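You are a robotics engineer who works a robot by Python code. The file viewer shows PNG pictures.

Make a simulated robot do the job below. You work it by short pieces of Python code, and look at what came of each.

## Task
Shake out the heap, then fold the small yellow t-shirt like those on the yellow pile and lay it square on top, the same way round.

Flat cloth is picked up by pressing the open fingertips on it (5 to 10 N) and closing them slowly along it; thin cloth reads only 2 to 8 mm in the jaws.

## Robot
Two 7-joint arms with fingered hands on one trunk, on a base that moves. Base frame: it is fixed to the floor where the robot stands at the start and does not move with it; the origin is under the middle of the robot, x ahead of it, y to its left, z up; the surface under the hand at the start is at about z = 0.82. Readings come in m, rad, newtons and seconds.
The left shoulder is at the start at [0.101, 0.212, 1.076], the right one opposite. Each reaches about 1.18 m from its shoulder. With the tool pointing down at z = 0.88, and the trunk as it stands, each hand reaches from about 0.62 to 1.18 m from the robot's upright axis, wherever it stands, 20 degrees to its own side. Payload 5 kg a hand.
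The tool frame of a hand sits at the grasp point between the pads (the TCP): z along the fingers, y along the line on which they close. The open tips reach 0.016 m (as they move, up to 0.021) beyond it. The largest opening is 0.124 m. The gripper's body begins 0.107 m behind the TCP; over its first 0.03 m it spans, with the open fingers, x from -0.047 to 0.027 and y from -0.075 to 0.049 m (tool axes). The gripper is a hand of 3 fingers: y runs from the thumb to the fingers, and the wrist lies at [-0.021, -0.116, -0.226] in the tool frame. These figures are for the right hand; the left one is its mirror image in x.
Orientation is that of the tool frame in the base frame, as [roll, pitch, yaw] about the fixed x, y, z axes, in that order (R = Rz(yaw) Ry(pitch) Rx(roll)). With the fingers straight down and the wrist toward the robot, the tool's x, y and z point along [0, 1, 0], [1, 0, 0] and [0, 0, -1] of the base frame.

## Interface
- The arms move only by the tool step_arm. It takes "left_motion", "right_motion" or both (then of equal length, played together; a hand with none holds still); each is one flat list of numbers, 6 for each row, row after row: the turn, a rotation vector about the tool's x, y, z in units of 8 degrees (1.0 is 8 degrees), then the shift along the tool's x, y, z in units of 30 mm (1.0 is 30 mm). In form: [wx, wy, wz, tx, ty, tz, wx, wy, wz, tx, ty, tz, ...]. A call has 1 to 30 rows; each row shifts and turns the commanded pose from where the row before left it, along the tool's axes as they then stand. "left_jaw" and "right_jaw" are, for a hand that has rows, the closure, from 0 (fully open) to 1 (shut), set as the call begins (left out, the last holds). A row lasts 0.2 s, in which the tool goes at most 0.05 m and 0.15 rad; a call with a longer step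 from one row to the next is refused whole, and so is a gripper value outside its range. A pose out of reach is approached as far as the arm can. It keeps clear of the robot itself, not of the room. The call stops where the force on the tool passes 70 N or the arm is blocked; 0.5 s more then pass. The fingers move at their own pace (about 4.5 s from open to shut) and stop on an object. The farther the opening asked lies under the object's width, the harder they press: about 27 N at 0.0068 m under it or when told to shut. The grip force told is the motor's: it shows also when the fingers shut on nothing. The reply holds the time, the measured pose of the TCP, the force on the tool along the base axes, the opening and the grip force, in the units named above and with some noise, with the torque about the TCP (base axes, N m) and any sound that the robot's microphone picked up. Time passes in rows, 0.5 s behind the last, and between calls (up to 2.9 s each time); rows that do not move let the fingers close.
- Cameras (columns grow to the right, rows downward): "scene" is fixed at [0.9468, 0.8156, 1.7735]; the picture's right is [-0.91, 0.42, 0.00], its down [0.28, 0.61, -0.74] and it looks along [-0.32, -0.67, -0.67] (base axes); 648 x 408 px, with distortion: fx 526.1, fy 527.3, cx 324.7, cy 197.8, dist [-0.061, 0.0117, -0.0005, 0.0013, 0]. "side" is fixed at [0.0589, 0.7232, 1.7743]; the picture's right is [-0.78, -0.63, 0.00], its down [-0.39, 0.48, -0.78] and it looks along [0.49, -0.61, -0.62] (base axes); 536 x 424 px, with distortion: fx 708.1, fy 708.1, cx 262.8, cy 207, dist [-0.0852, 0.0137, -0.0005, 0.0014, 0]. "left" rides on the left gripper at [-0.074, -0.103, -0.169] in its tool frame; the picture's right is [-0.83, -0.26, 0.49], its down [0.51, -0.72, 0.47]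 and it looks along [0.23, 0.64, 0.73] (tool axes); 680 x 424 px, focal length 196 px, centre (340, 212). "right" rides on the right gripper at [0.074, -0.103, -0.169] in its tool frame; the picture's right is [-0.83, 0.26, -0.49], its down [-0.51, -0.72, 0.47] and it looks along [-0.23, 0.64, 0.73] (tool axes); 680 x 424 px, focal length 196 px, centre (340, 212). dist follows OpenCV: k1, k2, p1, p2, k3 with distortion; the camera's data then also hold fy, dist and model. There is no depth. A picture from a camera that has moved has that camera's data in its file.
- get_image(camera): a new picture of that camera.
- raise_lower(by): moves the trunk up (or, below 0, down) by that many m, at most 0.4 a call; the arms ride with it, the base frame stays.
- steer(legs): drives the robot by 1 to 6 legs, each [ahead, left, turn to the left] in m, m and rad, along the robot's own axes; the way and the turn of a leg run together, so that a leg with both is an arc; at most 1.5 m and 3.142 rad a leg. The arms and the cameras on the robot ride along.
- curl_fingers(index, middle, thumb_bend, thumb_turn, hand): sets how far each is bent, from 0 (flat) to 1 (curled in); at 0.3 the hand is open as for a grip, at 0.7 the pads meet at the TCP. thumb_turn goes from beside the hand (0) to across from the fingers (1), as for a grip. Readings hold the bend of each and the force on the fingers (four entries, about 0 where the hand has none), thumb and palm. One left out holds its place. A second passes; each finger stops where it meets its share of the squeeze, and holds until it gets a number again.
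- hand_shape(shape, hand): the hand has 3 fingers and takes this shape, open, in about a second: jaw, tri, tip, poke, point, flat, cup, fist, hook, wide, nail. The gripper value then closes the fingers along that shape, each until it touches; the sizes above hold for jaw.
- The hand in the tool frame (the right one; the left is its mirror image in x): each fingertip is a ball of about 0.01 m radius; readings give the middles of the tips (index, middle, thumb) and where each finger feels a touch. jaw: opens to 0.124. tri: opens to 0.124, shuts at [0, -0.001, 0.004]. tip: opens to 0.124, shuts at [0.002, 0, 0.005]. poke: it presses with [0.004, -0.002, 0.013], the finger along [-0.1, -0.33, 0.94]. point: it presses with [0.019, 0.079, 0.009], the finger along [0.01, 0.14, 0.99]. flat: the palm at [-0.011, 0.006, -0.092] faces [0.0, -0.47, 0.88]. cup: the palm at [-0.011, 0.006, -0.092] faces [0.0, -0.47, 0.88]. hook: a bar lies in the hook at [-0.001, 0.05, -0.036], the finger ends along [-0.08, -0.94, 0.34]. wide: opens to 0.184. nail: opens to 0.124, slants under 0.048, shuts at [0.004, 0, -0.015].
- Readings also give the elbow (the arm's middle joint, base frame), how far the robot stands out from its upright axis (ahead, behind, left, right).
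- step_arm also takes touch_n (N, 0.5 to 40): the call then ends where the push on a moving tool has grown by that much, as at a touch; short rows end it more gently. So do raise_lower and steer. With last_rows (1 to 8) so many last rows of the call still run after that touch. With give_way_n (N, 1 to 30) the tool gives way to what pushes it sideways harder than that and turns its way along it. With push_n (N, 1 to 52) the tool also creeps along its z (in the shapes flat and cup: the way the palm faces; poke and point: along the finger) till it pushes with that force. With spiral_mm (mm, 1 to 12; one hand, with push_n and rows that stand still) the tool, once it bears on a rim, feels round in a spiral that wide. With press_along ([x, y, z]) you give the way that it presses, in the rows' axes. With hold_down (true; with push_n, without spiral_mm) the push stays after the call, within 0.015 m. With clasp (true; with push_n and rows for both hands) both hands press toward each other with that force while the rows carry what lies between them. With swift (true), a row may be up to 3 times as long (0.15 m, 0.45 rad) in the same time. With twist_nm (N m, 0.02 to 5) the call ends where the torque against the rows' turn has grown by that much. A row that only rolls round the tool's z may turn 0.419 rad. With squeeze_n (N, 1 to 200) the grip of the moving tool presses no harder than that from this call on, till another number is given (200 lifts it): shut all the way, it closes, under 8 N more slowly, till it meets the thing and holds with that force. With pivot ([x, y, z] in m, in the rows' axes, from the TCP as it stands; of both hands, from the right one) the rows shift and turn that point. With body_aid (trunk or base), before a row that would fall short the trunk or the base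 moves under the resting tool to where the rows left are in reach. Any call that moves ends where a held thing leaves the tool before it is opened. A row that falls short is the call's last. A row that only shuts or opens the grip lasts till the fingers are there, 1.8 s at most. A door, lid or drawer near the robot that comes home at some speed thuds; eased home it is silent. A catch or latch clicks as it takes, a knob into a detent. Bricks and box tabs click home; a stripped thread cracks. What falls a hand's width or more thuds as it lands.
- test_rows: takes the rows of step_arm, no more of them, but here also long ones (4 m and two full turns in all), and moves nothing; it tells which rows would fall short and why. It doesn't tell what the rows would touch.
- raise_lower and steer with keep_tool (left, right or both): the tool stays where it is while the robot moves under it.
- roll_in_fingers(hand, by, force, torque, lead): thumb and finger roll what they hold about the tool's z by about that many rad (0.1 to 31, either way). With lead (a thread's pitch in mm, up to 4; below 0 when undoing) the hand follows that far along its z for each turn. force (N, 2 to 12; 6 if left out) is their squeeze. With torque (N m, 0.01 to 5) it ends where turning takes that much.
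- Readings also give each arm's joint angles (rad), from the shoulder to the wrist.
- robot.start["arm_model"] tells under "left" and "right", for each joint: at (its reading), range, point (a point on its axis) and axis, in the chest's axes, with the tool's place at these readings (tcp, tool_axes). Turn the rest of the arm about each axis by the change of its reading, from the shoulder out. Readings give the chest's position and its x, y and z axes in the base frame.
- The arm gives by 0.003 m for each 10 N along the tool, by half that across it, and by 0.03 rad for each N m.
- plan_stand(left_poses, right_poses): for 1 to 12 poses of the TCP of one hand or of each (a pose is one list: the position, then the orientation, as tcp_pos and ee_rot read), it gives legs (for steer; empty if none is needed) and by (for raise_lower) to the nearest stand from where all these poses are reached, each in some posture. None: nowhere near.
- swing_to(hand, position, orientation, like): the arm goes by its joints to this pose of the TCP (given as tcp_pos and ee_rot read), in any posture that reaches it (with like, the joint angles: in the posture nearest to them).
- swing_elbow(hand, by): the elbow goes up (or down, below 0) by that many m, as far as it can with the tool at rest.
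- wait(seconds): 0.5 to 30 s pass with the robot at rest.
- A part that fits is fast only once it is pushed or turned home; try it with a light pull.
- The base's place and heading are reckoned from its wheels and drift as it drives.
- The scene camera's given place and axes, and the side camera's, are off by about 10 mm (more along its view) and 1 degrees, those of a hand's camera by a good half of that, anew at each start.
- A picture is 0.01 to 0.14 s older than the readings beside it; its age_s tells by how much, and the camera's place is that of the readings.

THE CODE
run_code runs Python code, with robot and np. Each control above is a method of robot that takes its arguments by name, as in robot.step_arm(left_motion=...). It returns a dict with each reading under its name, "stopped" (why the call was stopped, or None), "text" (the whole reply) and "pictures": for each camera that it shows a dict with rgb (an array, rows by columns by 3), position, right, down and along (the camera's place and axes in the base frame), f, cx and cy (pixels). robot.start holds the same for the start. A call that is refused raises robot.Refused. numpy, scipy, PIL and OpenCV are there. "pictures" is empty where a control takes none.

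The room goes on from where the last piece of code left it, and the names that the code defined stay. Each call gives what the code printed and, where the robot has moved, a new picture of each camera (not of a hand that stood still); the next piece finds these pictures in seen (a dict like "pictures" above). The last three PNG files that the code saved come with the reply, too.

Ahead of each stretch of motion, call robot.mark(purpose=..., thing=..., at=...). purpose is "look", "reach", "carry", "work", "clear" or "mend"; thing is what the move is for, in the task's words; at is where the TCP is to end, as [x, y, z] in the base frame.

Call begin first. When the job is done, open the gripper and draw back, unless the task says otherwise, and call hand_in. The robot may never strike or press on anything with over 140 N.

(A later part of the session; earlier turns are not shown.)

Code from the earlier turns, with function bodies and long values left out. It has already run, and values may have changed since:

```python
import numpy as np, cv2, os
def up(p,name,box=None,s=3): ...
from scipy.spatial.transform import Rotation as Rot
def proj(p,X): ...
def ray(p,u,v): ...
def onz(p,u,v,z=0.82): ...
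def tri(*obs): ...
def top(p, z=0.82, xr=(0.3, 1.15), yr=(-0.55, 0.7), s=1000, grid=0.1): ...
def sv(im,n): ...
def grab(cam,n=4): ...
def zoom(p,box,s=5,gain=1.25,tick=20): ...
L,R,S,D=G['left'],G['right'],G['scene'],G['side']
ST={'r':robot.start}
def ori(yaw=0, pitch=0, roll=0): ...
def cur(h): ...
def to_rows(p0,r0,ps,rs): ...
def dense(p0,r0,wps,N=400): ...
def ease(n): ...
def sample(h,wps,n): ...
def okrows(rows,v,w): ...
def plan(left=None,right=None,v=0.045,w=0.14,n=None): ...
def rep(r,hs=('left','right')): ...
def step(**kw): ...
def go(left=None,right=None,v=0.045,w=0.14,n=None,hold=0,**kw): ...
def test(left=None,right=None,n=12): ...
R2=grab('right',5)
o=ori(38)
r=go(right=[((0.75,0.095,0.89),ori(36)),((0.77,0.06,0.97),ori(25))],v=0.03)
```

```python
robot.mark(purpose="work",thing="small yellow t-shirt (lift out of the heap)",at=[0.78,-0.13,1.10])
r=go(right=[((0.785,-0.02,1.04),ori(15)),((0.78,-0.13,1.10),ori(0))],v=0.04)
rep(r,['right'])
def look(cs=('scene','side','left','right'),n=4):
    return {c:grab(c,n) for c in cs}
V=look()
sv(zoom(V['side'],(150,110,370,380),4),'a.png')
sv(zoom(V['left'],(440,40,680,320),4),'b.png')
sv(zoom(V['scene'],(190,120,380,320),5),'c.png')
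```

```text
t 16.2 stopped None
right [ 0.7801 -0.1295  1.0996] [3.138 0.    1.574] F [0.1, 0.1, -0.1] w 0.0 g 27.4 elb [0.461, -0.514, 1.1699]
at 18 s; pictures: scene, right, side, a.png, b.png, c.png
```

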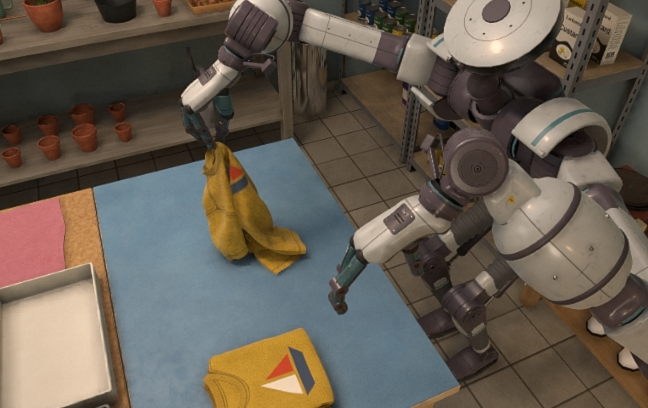

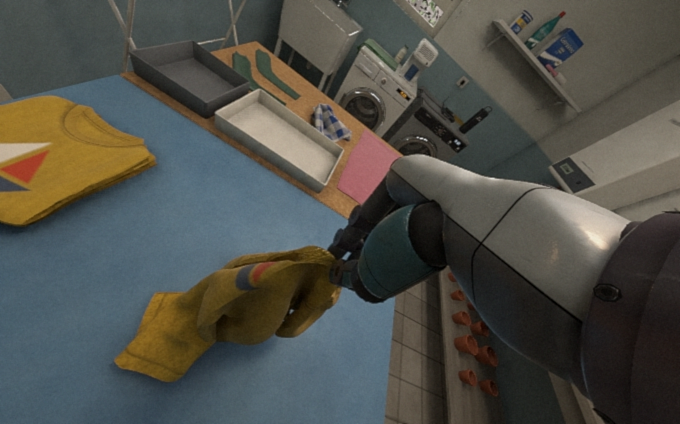

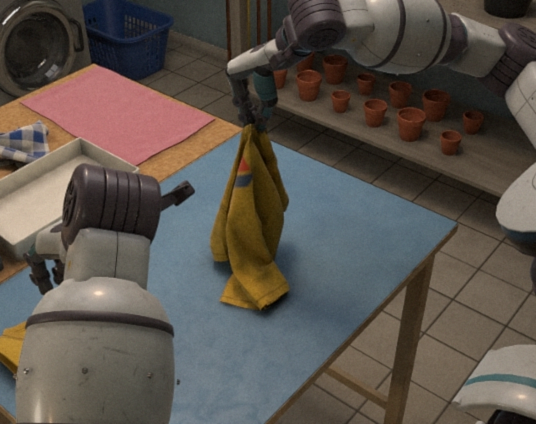

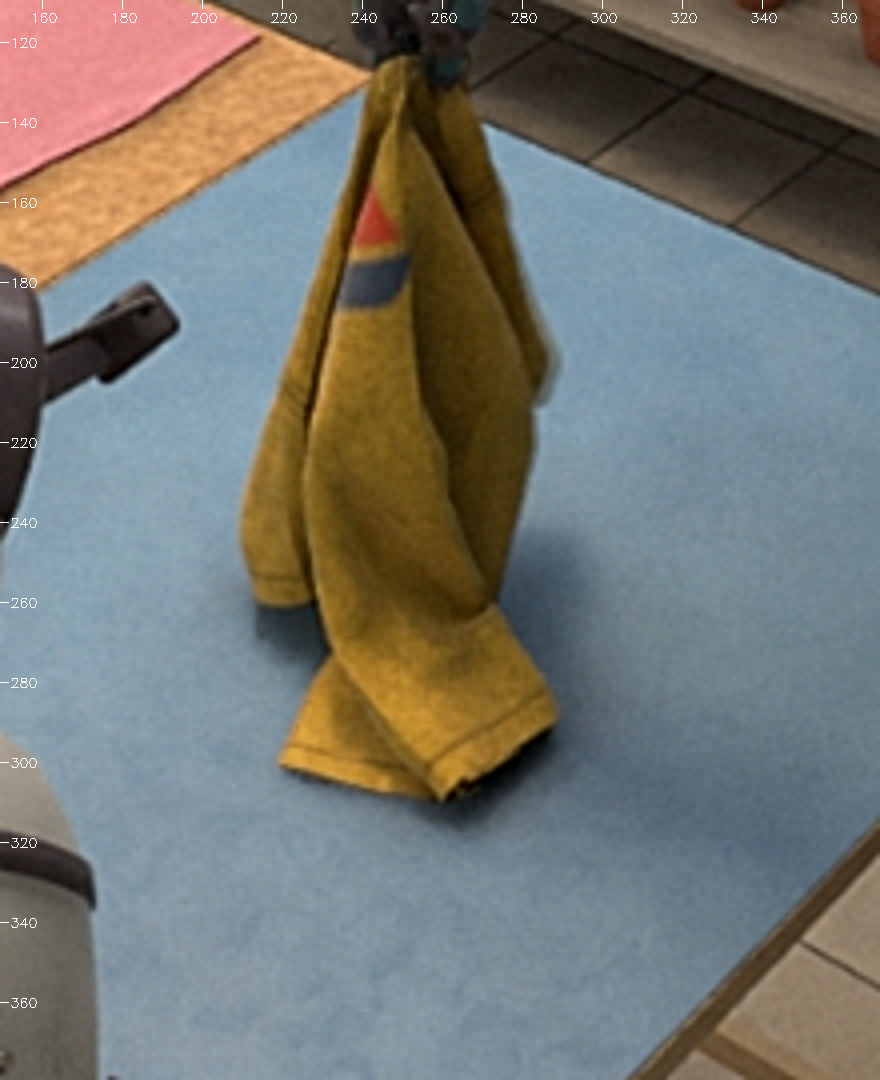

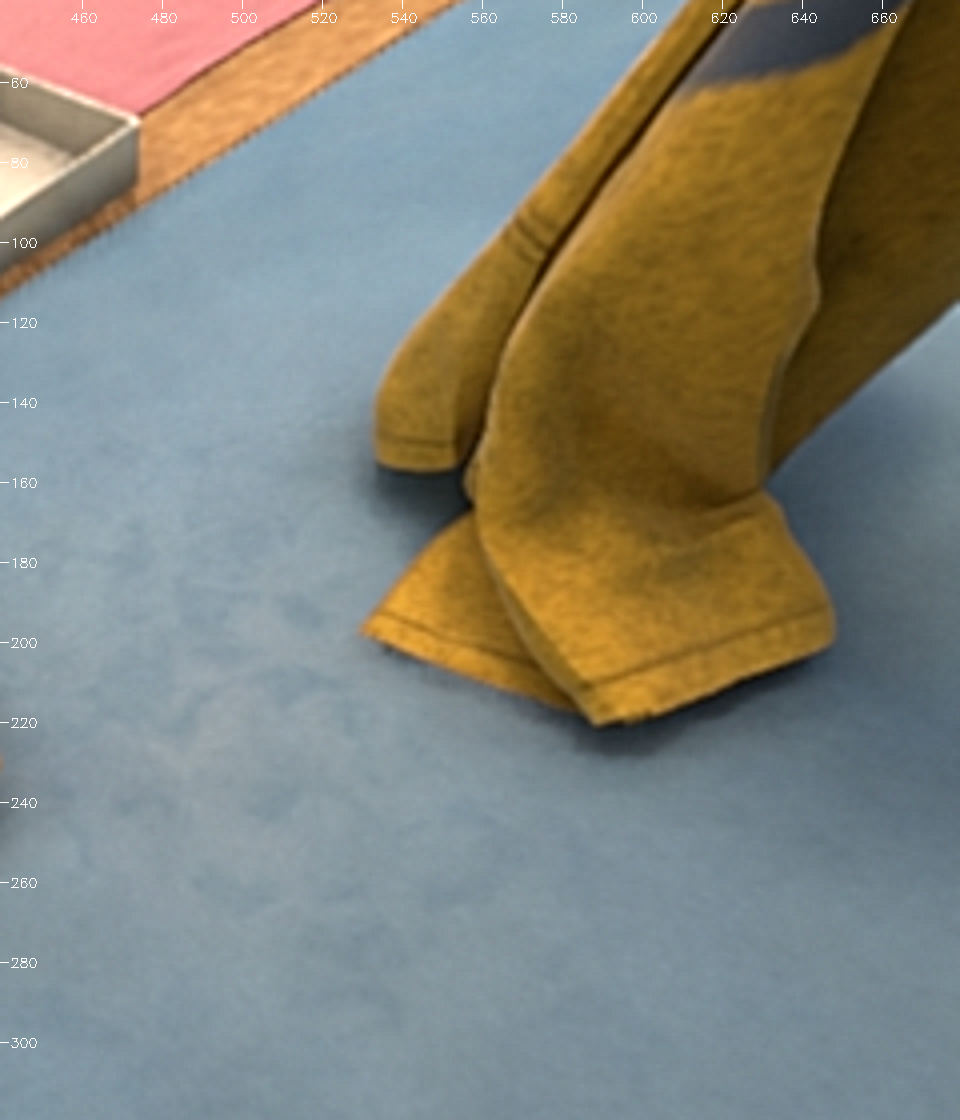

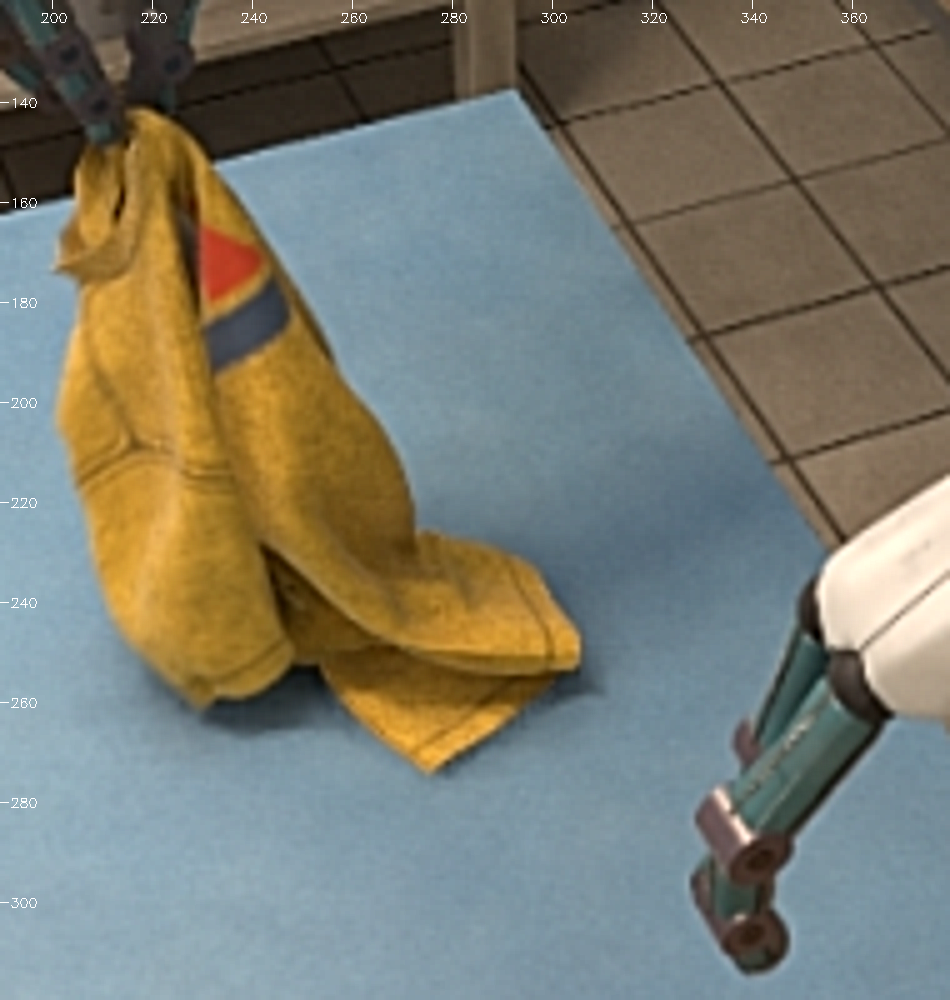

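```python
V=look(n=6)
sv(zoom(V['scene'],(190,130,270,270),8,tick=10),'a.png')
def montage(items,s=10,h=12):
    tiles=[]
    for p,u,v in items:
        u=int(u);v=int(v)
        pad=cv2.copyMakeBorder(p['rgb'],h,h,h,h,cv2.BORDER_CONSTANT)
        t=cv2.resize(pad[v:v+2*h+1,u:u+2*h+1],None,fx=s,fy=s,interpolation=cv2.INTER_CUBIC)
        t=np.clip(t.astype(float)*1.3,0,255).astype(np.uint8)
        c=int((h+.5)*s); cv2.drawMarker(t,(c,c),(255,0,0),cv2.MARKER_CROSS,12,1); cv2.putText(t,'%d,%d'%(u,v),(2,14),0,0.5,(255,255,255),1); tiles.append(t)
    while len(tiles)%5: tiles.append(np.zeros_like(tiles[0]))
    return np.vstack([np.hstack(tiles[i:i+5]) for i in range(0,len(tiles),5)])
sv(montage([(S,294,138),(S,92,188),(S,459,386),(S,261,385),(S,288,346),
            (D,458,223),(D,244,129),(D,214,118),(D,92,65),(D,137,168),
            (L,401,411),(L,607,5),(L,327,188),(L,474,69),(L,567,4),
            (R,149,69),(R,337,143),(R,403,152),(R,360,190),(S,92,264)]),'b.png')
sv(zoom(V['left'],(520,0,680,170),6,tick=10),'c.png')
```

```text
at 18 s; pictures: a.png, b.png, c.png
```

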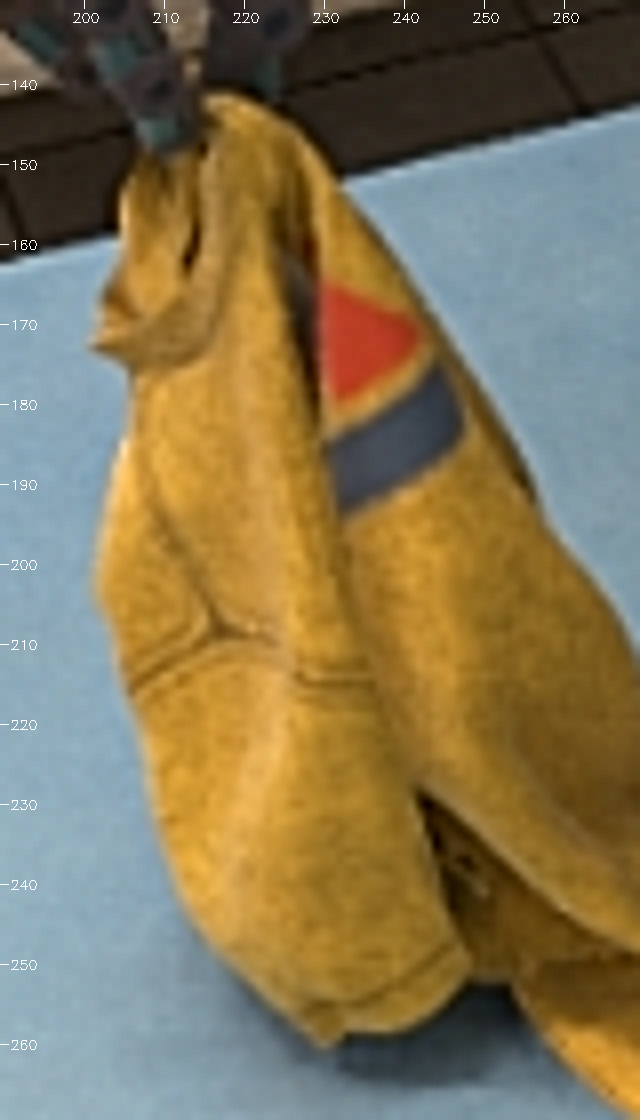

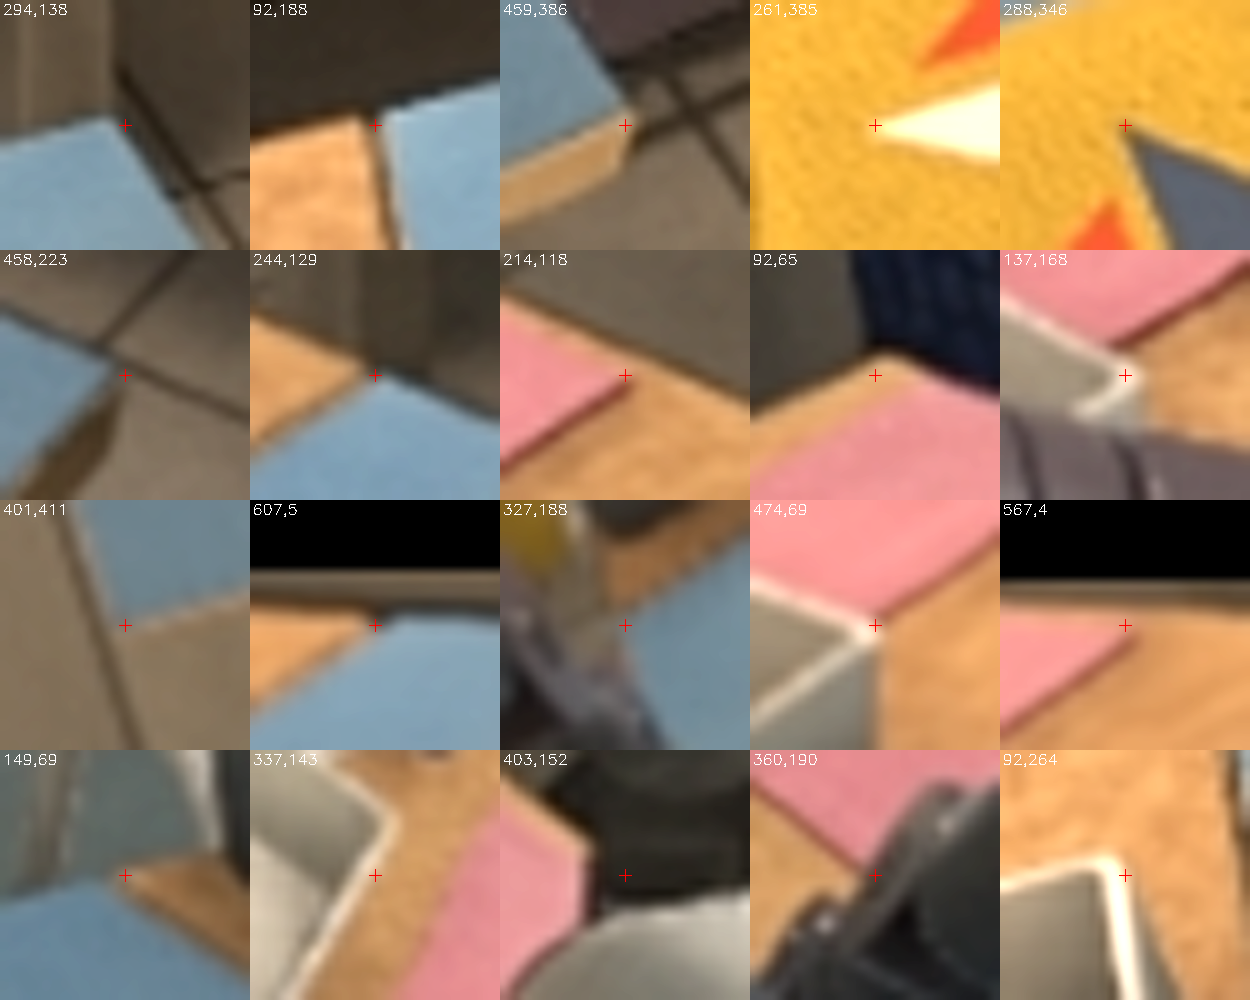

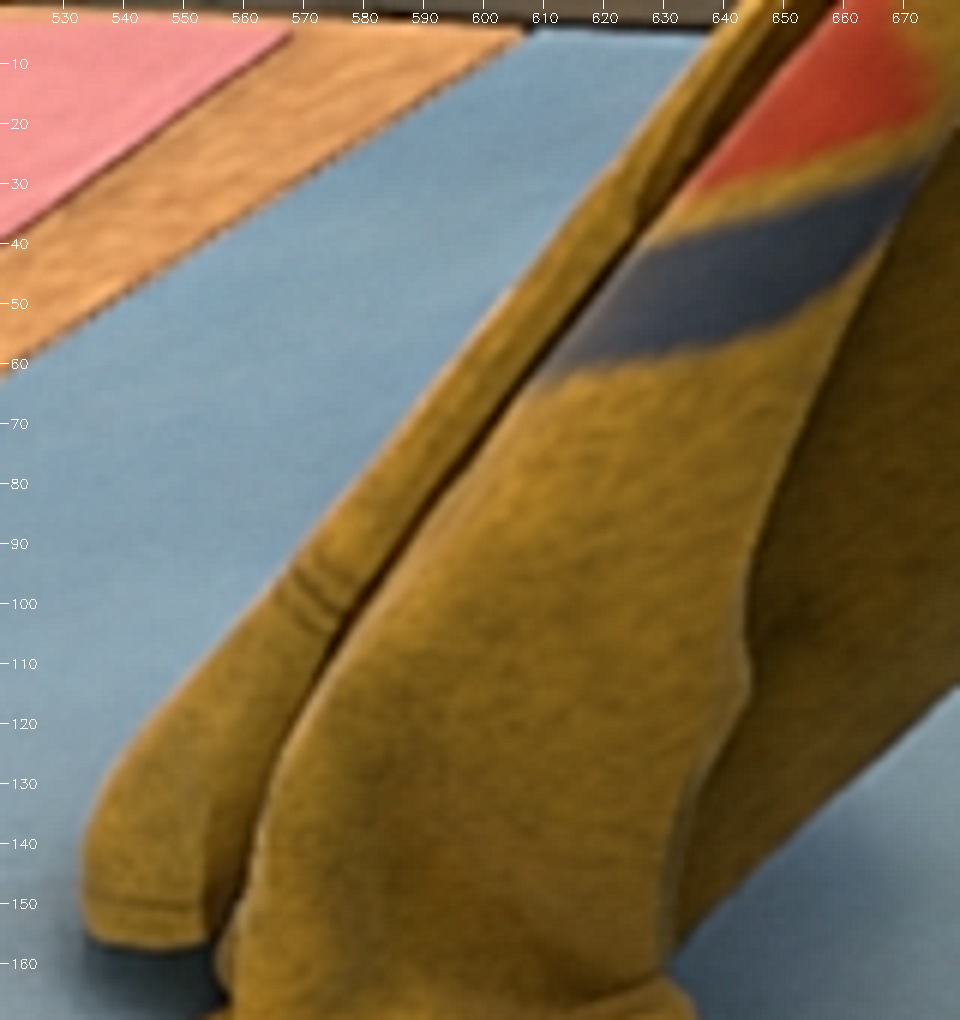

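```python
from scipy.optimize import least_squares
CAMS=['scene','side','left','right']
def corr(p,c,x):
    k=CAMS.index(c); w=x[6*k:6*k+3]; t=x[6*k+3:6*k+6]
    A=np.stack([p['right'],p['down'],p['along']],1); A2=A@Rot.from_rotvec(w).as_matrix()
    q=dict(p); q['position']=p['position']+A@t; q['right'],q['down'],q['along']=A2.T; return q
s_,d_,l_,r_,r2_=('scene',S),('side',D),('left',L),('right',R),('right',R2)
OBS={'NR':[(s_,292.7,137.2),(d_,457.2,222.3)],'FR':[(s_,93.3,187),(d_,244.5,128.7),(l_,609,4.3)],
'NL':[(s_,459,384.3),(l_,401.2,411.5)],'FL':[(l_,326.5,187.5),(r_,147,69.5)],
'sail':[(s_,260.5,385.3),(l_,381,211.5),(r_,106.5,123),(r2_,146,85)],'hull':[(s_,288,346),(l_,415,223),(r_,97,156.5),(r2_,138,128)],
'pink':[(d_,214.5,118.5),(l_,568,4.7)],'tray':[(d_,138.5,168),(l_,474.3,69.8),(s_,91.3,262.3)],
'sl':[(l_,591,310),(r_,30.5,322.5),(d_,273,375)],'sl2':[(l_,625,311),(r_,45,342),(d_,290,368)],
'cA':[(l_,501,192),(r_,184,217),(r2_,251,215),(d_,194,296),(s_,267.5,283.5)],
'hr':[(l_,604,181),(r_,200,266),(r2_,290,283),(d_,259,273)]}
names=list(OBS); X0=np.array([tri(*[(c[1],u,v) for c,u,v in OBS[n]])[0] for n in names])
def res(x):
    out=[]; X=x[24:].reshape(-1,3)
    for i,n in enumerate(names):
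        for c,u,v in OBS[n]: out+=list((proj(corr(c[1],c[0],x),X[i])-[u,v])/(0.7 if i<8 else 1.3))
    for k,c in enumerate(CAMS):
        f=1 if k<2 else 0.55
        out+=list(x[6*k:6*k+3]/(0.012*f))+list(x[6*k+3:6*k+6]/(0.008*f))
    out+=list((X[:4,2]-0.821)/0.002)
    out+=[(X[0,0]-X[2,0])/0.003,(X[1,0]-X[3,0])/0.003,(X[0,1]-X[1,1])/0.003,(X[2,1]-X[3,1])/0.003]
    return np.array(out)
sol=least_squares(res,np.concatenate([np.zeros(24),X0.ravel()]),loss='soft_l1'); CX=sol.x[:24]
print(np.round(CX.reshape(4,6),4)); print(np.sqrt(np.mean(sol.fun**2)))
for n,X in zip(names,sol.x[24:].reshape(-1,3)): print(n,np.round(X,4))
def look(cs=('scene','side','left','right'),n=4):
    return {c:corr(grab(c,n),c,CX) for c in cs}
V=look()
print('seam front',tri((V['scene'],226,214),(V['left'],567,97),(V['side'],219,205)))
print('seam front2',tri((V['scene'],236,215),(V['left'],577,102),(V['side'],226,212)))
print('cuff',tri((V['scene'],247,251),(V['left'],553,156),(V['side'],224,260)))
d=ray(V['scene'],216,209)
for y in (-0.08,-0.09,-0.10,-0.11,-0.12): print(np.round(V['scene']['position']+d*(y-V['scene']['position'][1])/d[1],3))
d=ray(V['scene'],202,173)
for y in (-0.10,-0.11,-0.12): print('collar',np.round(V['scene']['position']+d*(y-V['scene']['position'][1])/d[1],3))
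sv(zoom(V['right'],(180,220,360,360),7,gain=1.8,tick=10),'a.png')
```

```text
[[ 0.003  -0.0089 -0.0225  0.0047  0.0011  0.0013]
 [ 0.0074 -0.0093 -0.007  -0.0003  0.0001  0.0019]
 [-0.001  -0.0023  0.0005 -0.0021 -0.0028 -0.0043]
 [ 0.0142 -0.0016 -0.0041  0.0002 -0.0006  0.0002]]
0.4373418429416666
NR [ 0.481  -0.4453  0.821 ]
FR [ 1.0789 -0.4451  0.8207]
NL [0.4828 0.4553 0.8207]
FL [1.0807 0.4536 0.8208]
sail [0.8432 0.321  0.8568]
hull [0.7668 0.2646 0.8601]
pink [ 1.1644 -0.4243  0.8285]
tray [ 1.103  -0.108   0.8694]
sl [0.5272 0.1268 0.8293]
sl2 [0.5143 0.0966 0.8282]
cA [0.7461 0.0867 0.8419]
hr [ 0.6675 -0.0054  0.8797]
seam front (array([ 0.79160316, -0.04158894,  0.95636645]), [array([0.9, 2. ]), array([ 0.9, -3.4]), array([1.1, 0.2])])
seam front2 (array([ 0.77128974, -0.03686635,  0.95383701]), [array([0.3, 0.7]), array([-0.1, -0.6]), array([ 0.5, -0.4])])
cuff (array([ 0.76097759, -0.01770791,  0.85177783]), [array([0.3, 0.1]), array([-2.4, -0.3]), array([ 1.6, -0.1])])
[ 0.807 -0.08   0.95 ]
[ 0.805 -0.09   0.941]
[ 0.804 -0.1    0.932]
[ 0.802 -0.11   0.923]
[ 0.801 -0.12   0.914]
collar [ 0.821 -0.1    1.046]
collar [ 0.819 -0.11   1.038]
collar [ 0.818 -0.12   1.03 ]
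at 18 s; pictures: a.png
```

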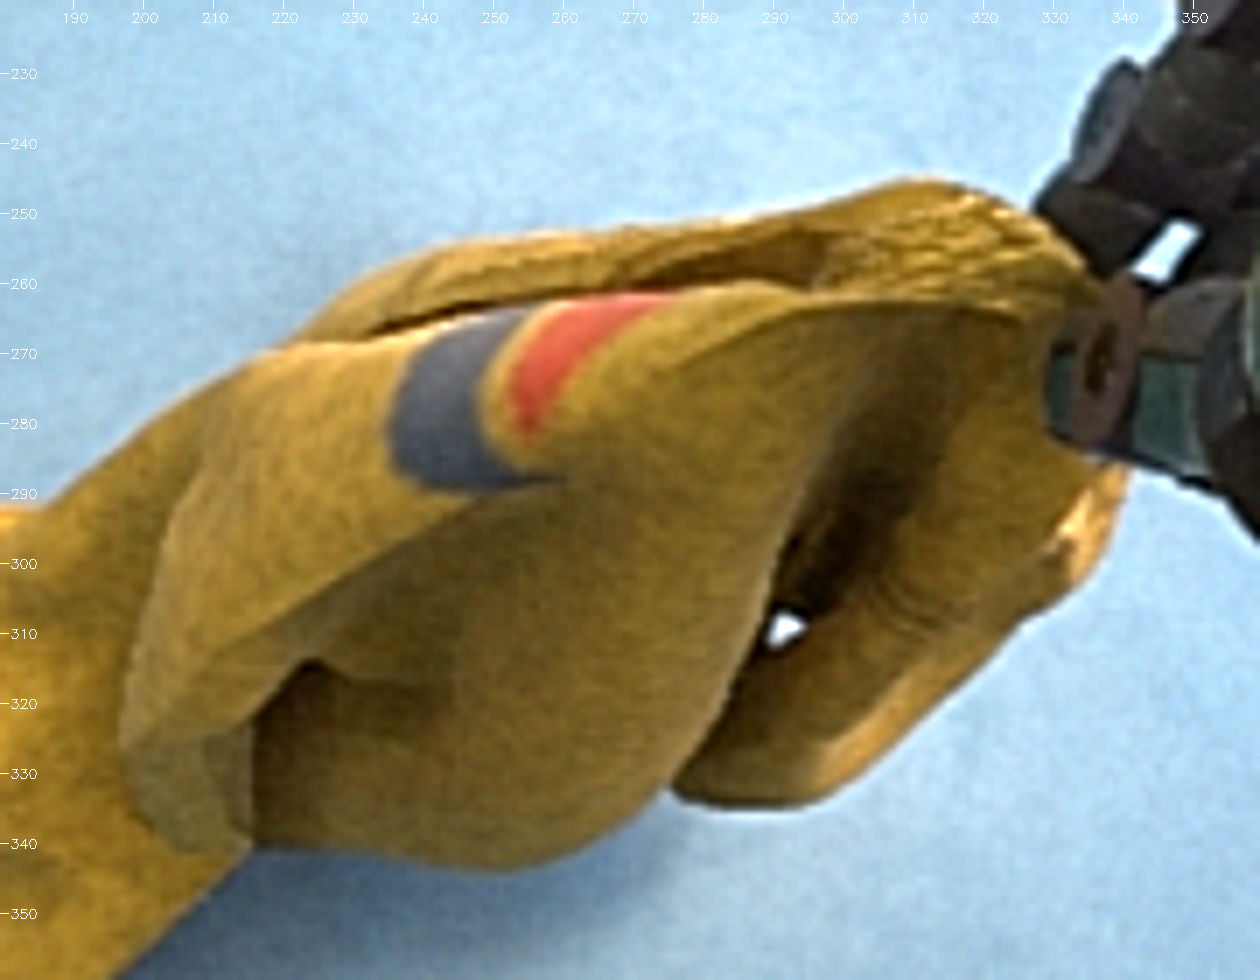

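```python
for yw,rl in ((-30,-60),(-20,-55),(-30,-45)):
    oL=ori(yw,0,rl); zt=oL.apply([0,0,1]); T=np.array([0.805,-0.07,0.972])
    print(yw,rl,test(left=[(T-0.2*zt,ori(yw*0.7,0,rl*0.7)),(T-0.09*zt,oL),(T,oL)],n=16))
```

```text
-30 -60 every row is in reach
left fingertips at the last pose, as now bent (base frame): [[0.862, -0.113, 0.978], [0.869, -0.103, 0.956], [0.741, -0.036, 0.971]]
-20 -55 every row is in reach
left fingertips at the last pose, as now bent (base frame): [[0.868, -0.103, 0.977], [0.874, -0.09, 0.956], [0.736, -0.047, 0.971]]
-30 -45 every row is in reach
left fingertips at the last pose, as now bent (base frame): [[0.862, -0.114, 0.976], [0.871, -0.1, 0.957], [0.742, -0.036, 0.971]]
at 18 s; pictures: scene, side
```

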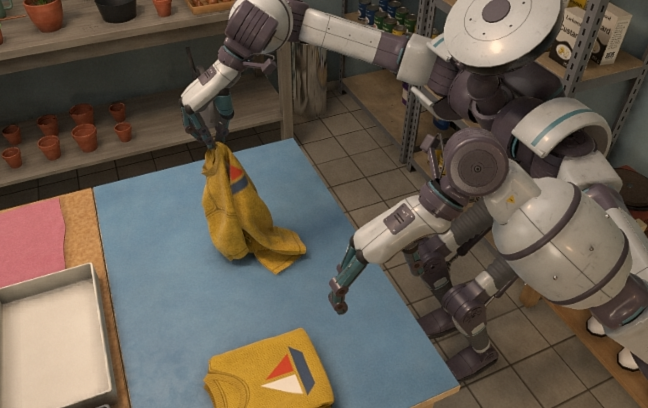

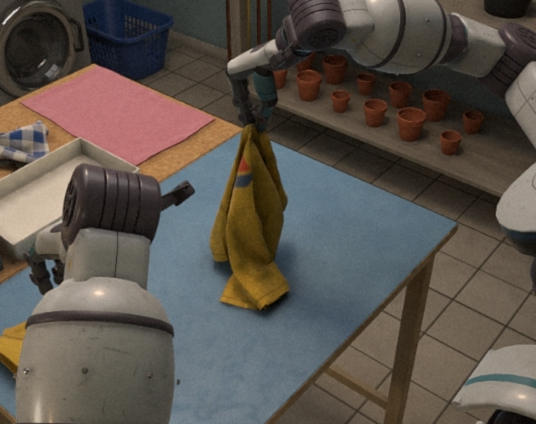

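```python
oL=ori(-30,0,-55); zt=oL.apply([0,0,1]); T=np.array([0.805,-0.07,0.972])
robot.mark(purpose="reach",thing="small yellow t-shirt (left shoulder)",at=list(T-0.10*zt))
r=go(left=[(T-0.21*zt+[-0.03,0.04,0],ori(-21,0,-39)),(T-0.10*zt,oL)],left_jaw=0.3)
rep(r); print(r['left_joint angles'])
V=look()
sv(zoom(V['left'],(260,120,680,424),3,gain=1.5),'a.png')
```

```text
t 21.4 stopped None
left [8.4640e-01 4.0000e-04 1.0298e+00] [-3.141  0.958  1.047] F [-0.1, -2.6, 1.6] w 0.0846 g 0.1 elb [0.5048, 0.4332, 0.944]
right [ 0.7802 -0.1295  1.0994] [3.138e+00 2.000e-03 1.574e+00] F [-0.1, -0.2, -0.8] w 0.0 g 26.9 elb [0.461, -0.5149, 1.173]
[1.827, 0.532, -0.764, 1.414, 1.782, -1.204, 0.496]
at 22 s; pictures: scene, left, side, a.png
```

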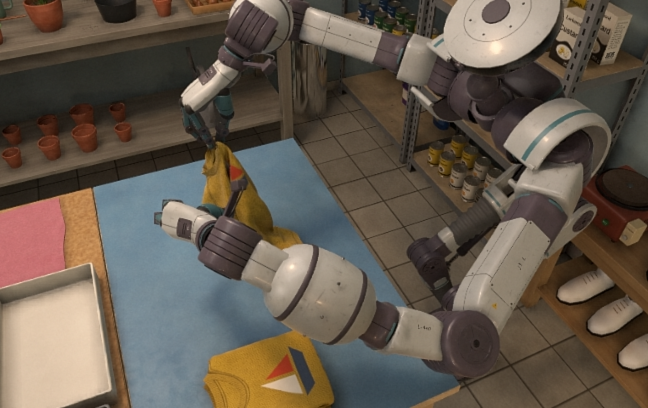

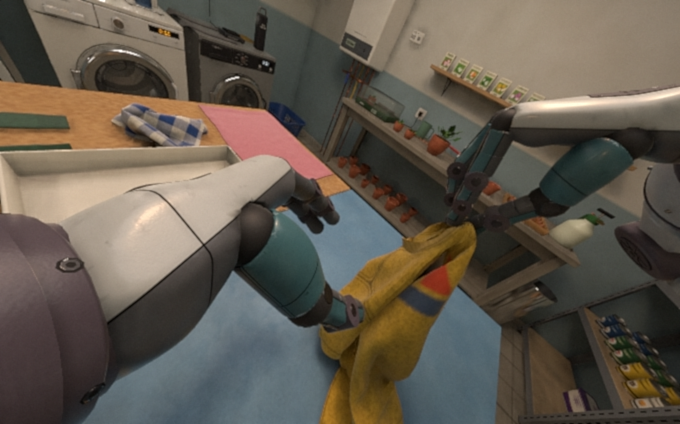

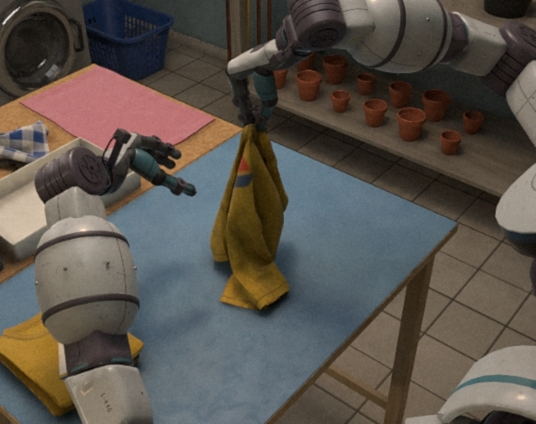

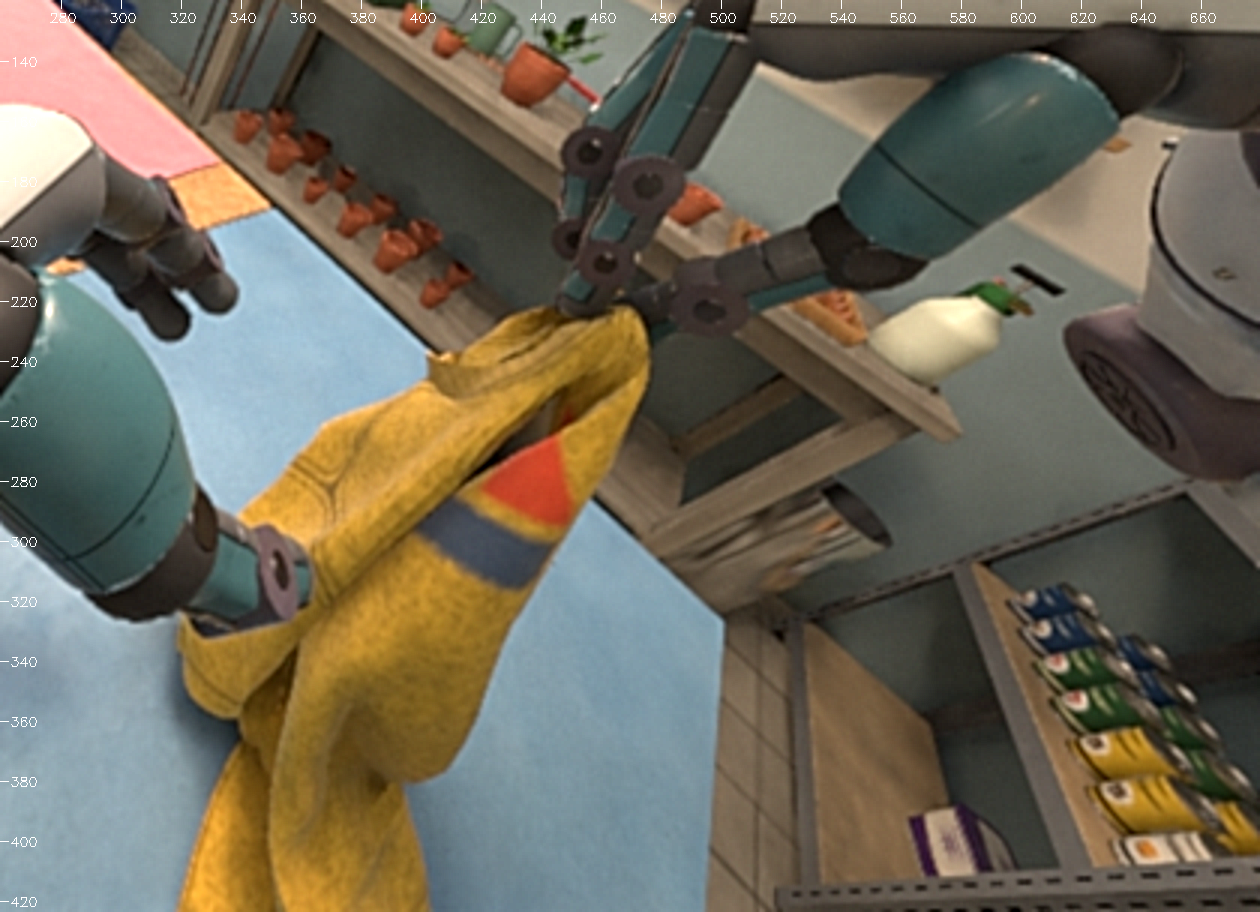

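```python
Vs=V
Sx=corr(S,'scene',CX); Lx=corr(L,'left',CX)
print(tri((Sx,216,209),(V['left'],370,283)))
print('collar end',tri((Sx,201.5,172.5),(V['left'],403,239)))
d=ray(V['left'],370,283); c=V['left']['position']; print(c)
box=(195,150,265,270); im=zoom(V['side'],box,8,tick=10)
for y in (-0.04,-0.05,-0.06,-0.07,-0.08,-0.09):
    X=c+d*(y-c[1])/d[1]; uv=proj(V['side'],X); print(np.round(X,3),np.round(uv,1),np.round(proj(Sx,X),1),np.round(proj(Lx,X),1))
    cv2.circle(im,(int((uv[0]-box[0]+.5)*8),int((uv[1]-box[1]+.5)*8)),3,(255,0,0),-1)
sv(im,'a.png'); sv(zoom(V['left'],(330,210,450,340),8,gain=1.5,tick=10),'b.png')
AM=robot.start['arm_model']
def fk(h,q,r=None):
    r=r or ST['r']; m=AM[h]; Rm=np.eye(3); t=np.zeros(3); pts=[]
    for i in range(7):
        p=np.array(m['point'][i]); a=np.array(m['axis'][i]); a=a/np.linalg.norm(a)
        pts.append(Rm@p+t)
        Ri=Rot.from_rotvec(a*(q[i]-m['at'][i])).as_matrix()
        t=t+Rm@(p-Ri@p); Rm=Rm@Ri
    C=np.array(r['chest axes']).T; c0=np.array(r['chest position'])
    return c0+C@(Rm@np.array(m['tcp'])+t), C@Rm@np.array(m['tool_axes']).T, np.array([c0+C@p for p in pts])
def ik(h,p,o,q0=None):
    q=np.array(q0 if q0 is not None else ST['r'][h+'_joint angles'],float)
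    def err(q):
        a,b,_=fk(h,q); return np.concatenate([p-a,0.3*(o*Rot.from_matrix(b).inv()).as_rotvec()])
    for it in range(200):
        e=err(q)
        if np.linalg.norm(e)<1e-4: break
        J=np.array([(e-err(q+1e-5*np.eye(7)[i]))/1e-5 for i in range(7)]).T
        dq=J.T@np.linalg.solve(J@J.T+1e-4*np.eye(6),e); q=q+dq*min(1,0.05/np.abs(dq).max())
    return q,fk(h,q)[2]
print(fk('left',ST['r']['left_joint angles']))
q,pts=ik('left',T,oL); print(np.round(q,2),np.round(pts,3))
```

```text
(array([ 0.8020149 , -0.09204667,  0.93599734]), [array([1.5, 0.7]), array([-0.1, -2.5])])
collar end (array([ 0.81153121, -0.18041632,  0.98249831]), [array([-0.2,  0.5]), array([ 0.7, -0.1])])
[0.80637162 0.13950288 1.19080002]
[ 0.801 -0.04   0.99 ] [215.2 189.2] [221.2 206.4] [568.8  72.2]
[ 0.8   -0.05   0.979] [219.2 191.6] [220.8 207.3] [573.3  75.1]
[ 0.8   -0.06   0.968] [223. 194.] [220.3 208.1] [577.8  77.8]
[ 0.8   -0.07   0.957] [226.9 196.3] [219.9 208.9] [582.   80.5]
[ 0.8   -0.08   0.946] [230.6 198.6] [219.4 209.7] [586.2  83.1]
[ 0.799 -0.09   0.934] [234.3 200.8] [219.  210.4] [590.1  85.6]
(array([8.46402072e-01, 8.13645282e-04, 1.02935794e+00]), array([[ 0.286197  ,  0.8660703 , -0.4101042 ],
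       [ 0.49756526, -0.50004365, -0.70876545],
       [-0.81888953, -0.00116759, -0.57402487]]), array([[0.10114321, 0.127802  , 1.07768679],
       [0.10113483, 0.211602  , 1.07769517],
       [0.21590223, 0.28446957, 1.03148228],
       [0.50493958, 0.43290875, 0.94316205],
       [0.6306986 , 0.38228797, 0.99678113],
       [0.84473061, 0.22914345, 1.14146232],
       [0.8553579 , 0.18148578, 1.11616822]]))
[ 1.74  0.51 -0.82  1.56  1.68 -1.08  0.6 ] [[0.101 0.128 1.078]
 [0.101 0.212 1.078]
 [0.213 0.282 1.021]
 [0.496 0.422 0.904]
 [0.613 0.35  0.952]
 [0.803 0.158 1.084]
 [0.814 0.111 1.059]]
at 22 s; pictures: a.png, b.png
```

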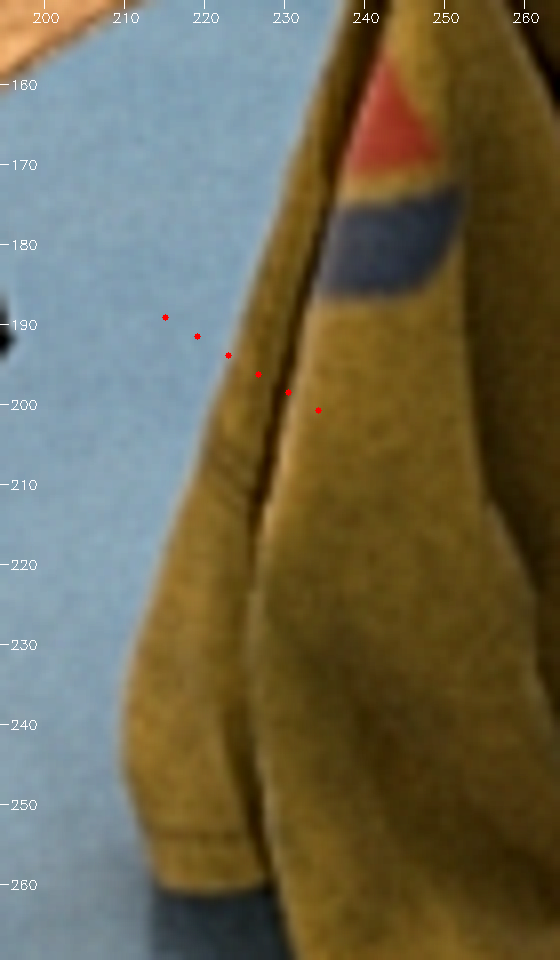

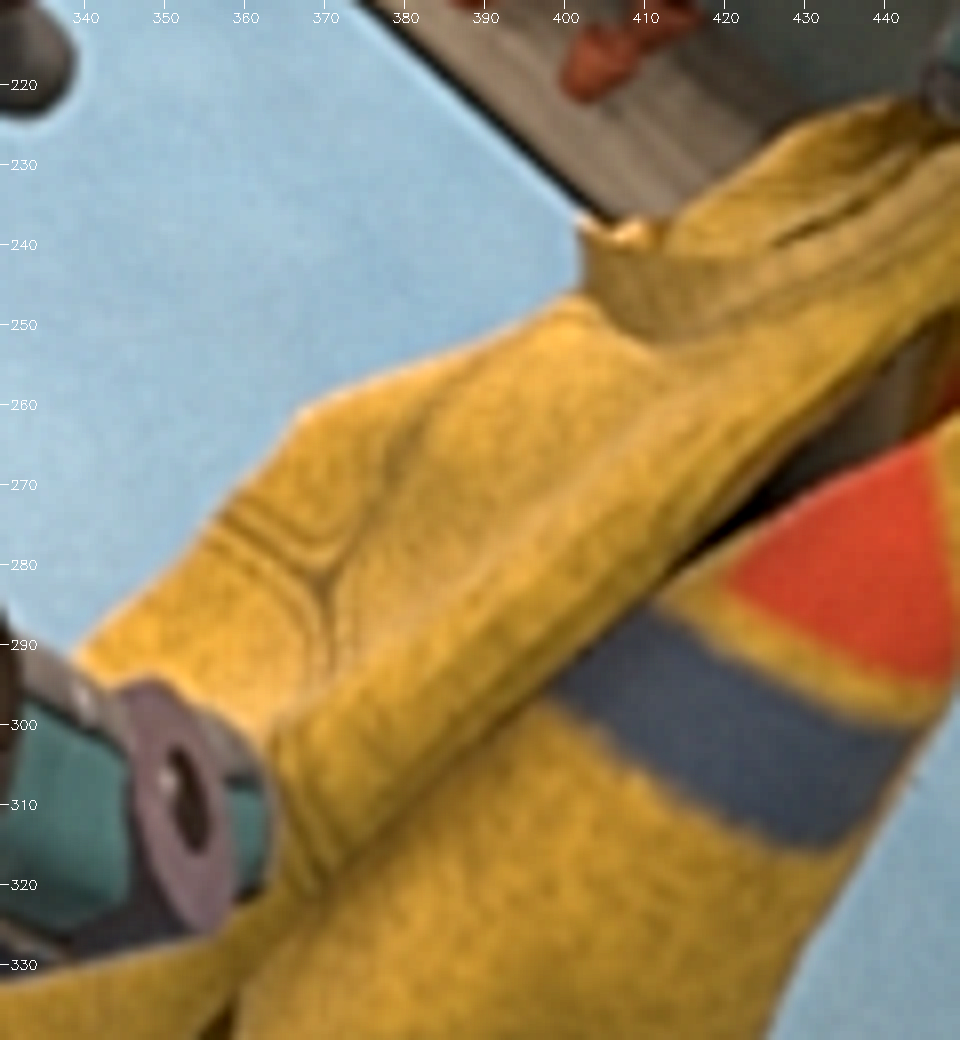

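```python
yt=oL.apply([0,1,0]); J=np.array([0.803,-0.072,0.958])
T1=J+0.010*zt+0.044*yt
robot.mark(purpose="reach",thing="small yellow t-shirt (left shoulder)",at=list(T1))
r=robot.swing_elbow(hand='left',by=0.09); ST['r']=r; rep(r,['left'])
r=go(left=[(T1-0.055*zt,oL),(T1,oL)],v=0.025,left_jaw=0.45)
rep(r); print(r['left_fingertips'])
V=look()
sv(zoom(V['left'],(280,190,480,360),6,gain=1.5),'a.png')
sv(zoom(V['side'],(170,110,310,320),5),'b.png')
```

```text
t 23.0 stopped None
left [8.4620e-01 8.0000e-04 1.0293e+00] [-3.135  0.958  1.054] F [0.0, -2.9, 1.3] w 0.0846 g 0.0 elb [0.496, 0.4789, 1.0282]
t 24.8 stopped None
left [ 0.8363 -0.1017  0.9526] [3.133 0.958 1.04 ] F [0.5, -2.6, 1.6] w 0.0678 g 0.0 elb [0.519, 0.431, 0.9959]
right [ 0.7801 -0.1295  1.0993] [3.138e+00 2.000e-03 1.574e+00] F [-0.2, -0.3, -0.5] w 0.0 g 26.7 elb [0.46, -0.515, 1.1738]
[[-0.0078, 0.0436, 0.0046], [0.0164, 0.0435, 0.0051], [0.0011, -0.045, 0.0025]]
at 26 s; pictures: scene, left, side, a.png, b.png
```

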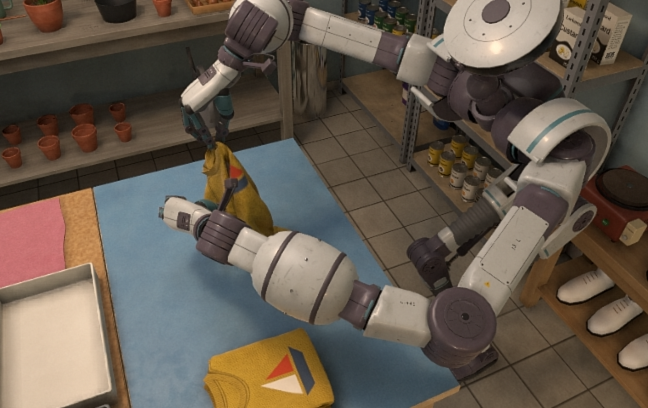

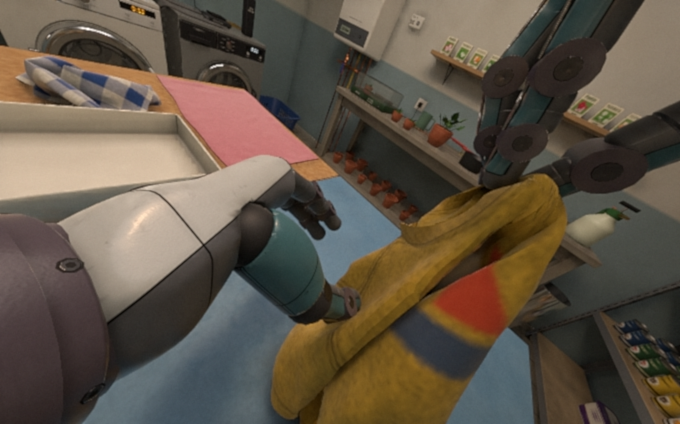

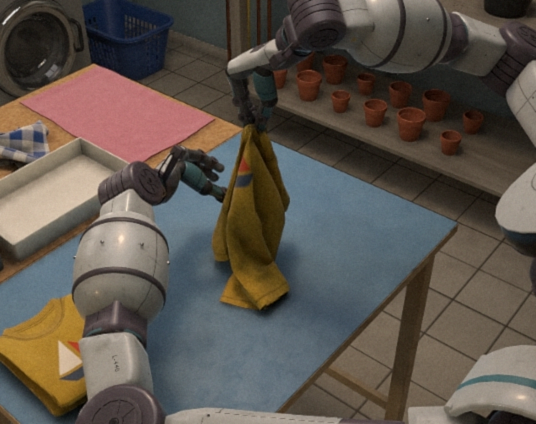

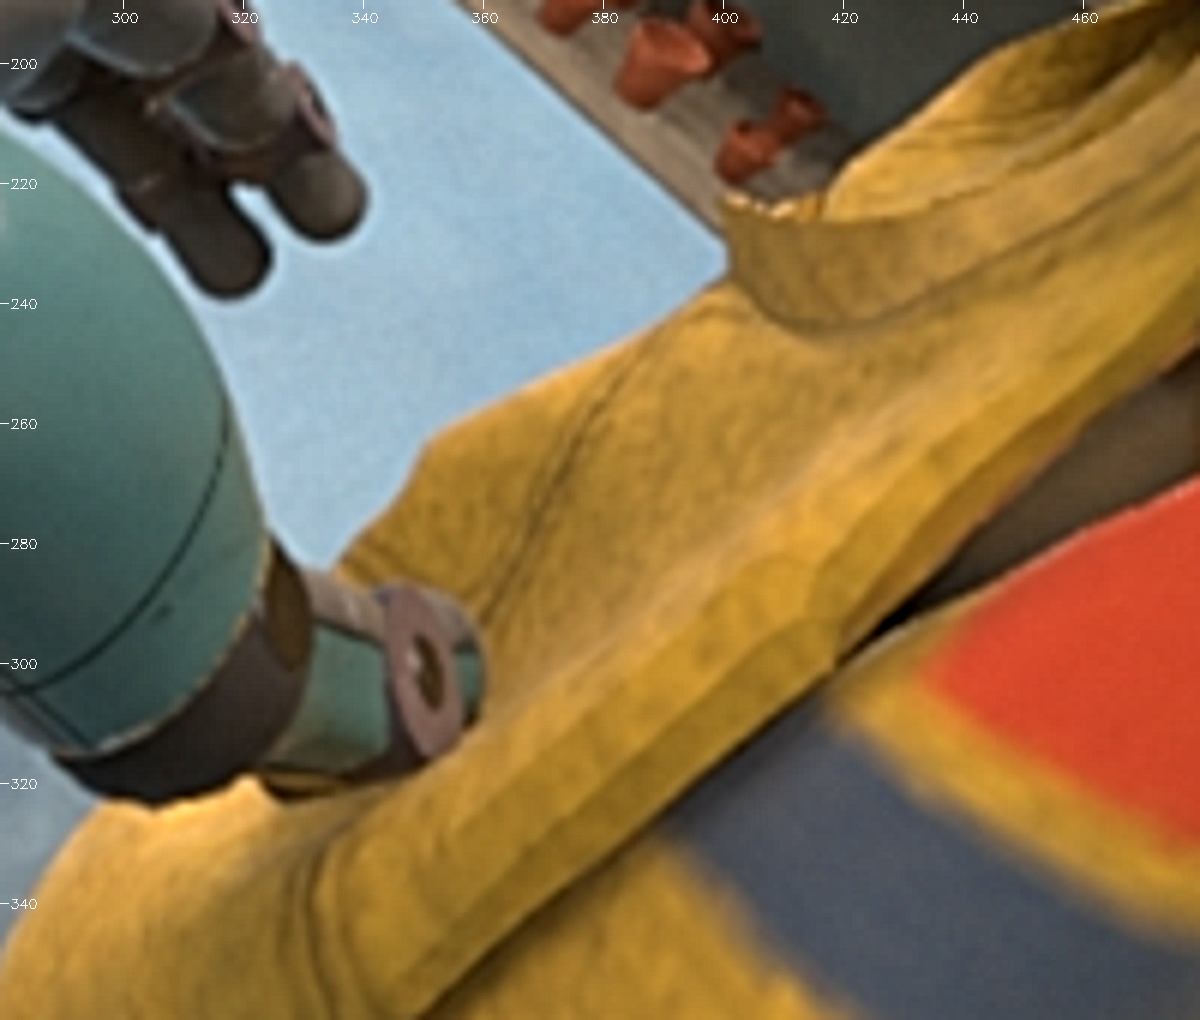

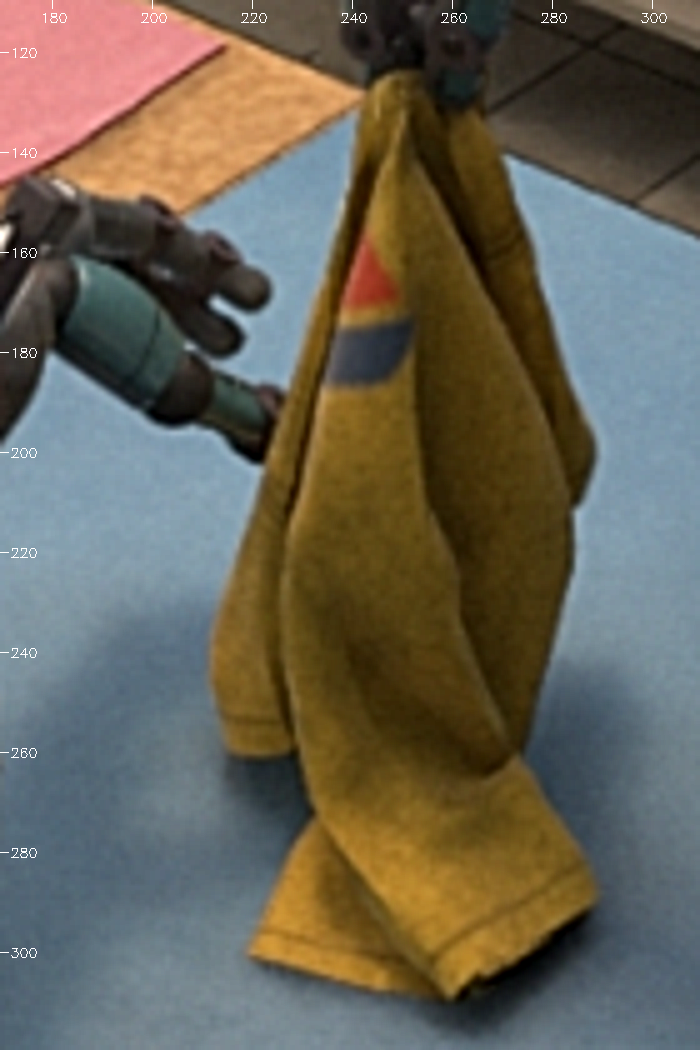

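```python
pL,rL=cur('left')
for nm,a,b in (('corner',(367,261),(351,263)),('seam back',(357,274),(337,282)),('collar',(403,239),(401,223)),('ridge',(366,308),(331,338))):
    X,e=tri((Vs['left'],*a),(V['left'],*b)); print(nm,np.round(X,3),e,'tool',np.round(rL.inv().apply(X-pL),3))
```

```text
corner [ 0.831 -0.161  0.892] [array([0.1, 0.9]), array([-0.1, -1.3])] tool [0.018 0.025 0.079]
seam back [ 0.825 -0.133  0.874] [array([0.4, 1.1]), array([-0.5, -1.6])] tool [0.045 0.006 0.072]
collar [ 0.811 -0.126  1.017] [array([ 0.2, -0. ]), array([-0.3,  0. ])] tool [-0.072 -0.009 -0.01 ]
ridge [ 0.783 -0.039  0.951] [array([-1. , -1.4]), array([1.5, 2.7])] tool [ 0.017 -0.077 -0.022]
at 26 s; pictures: none, as the robot has not moved
```

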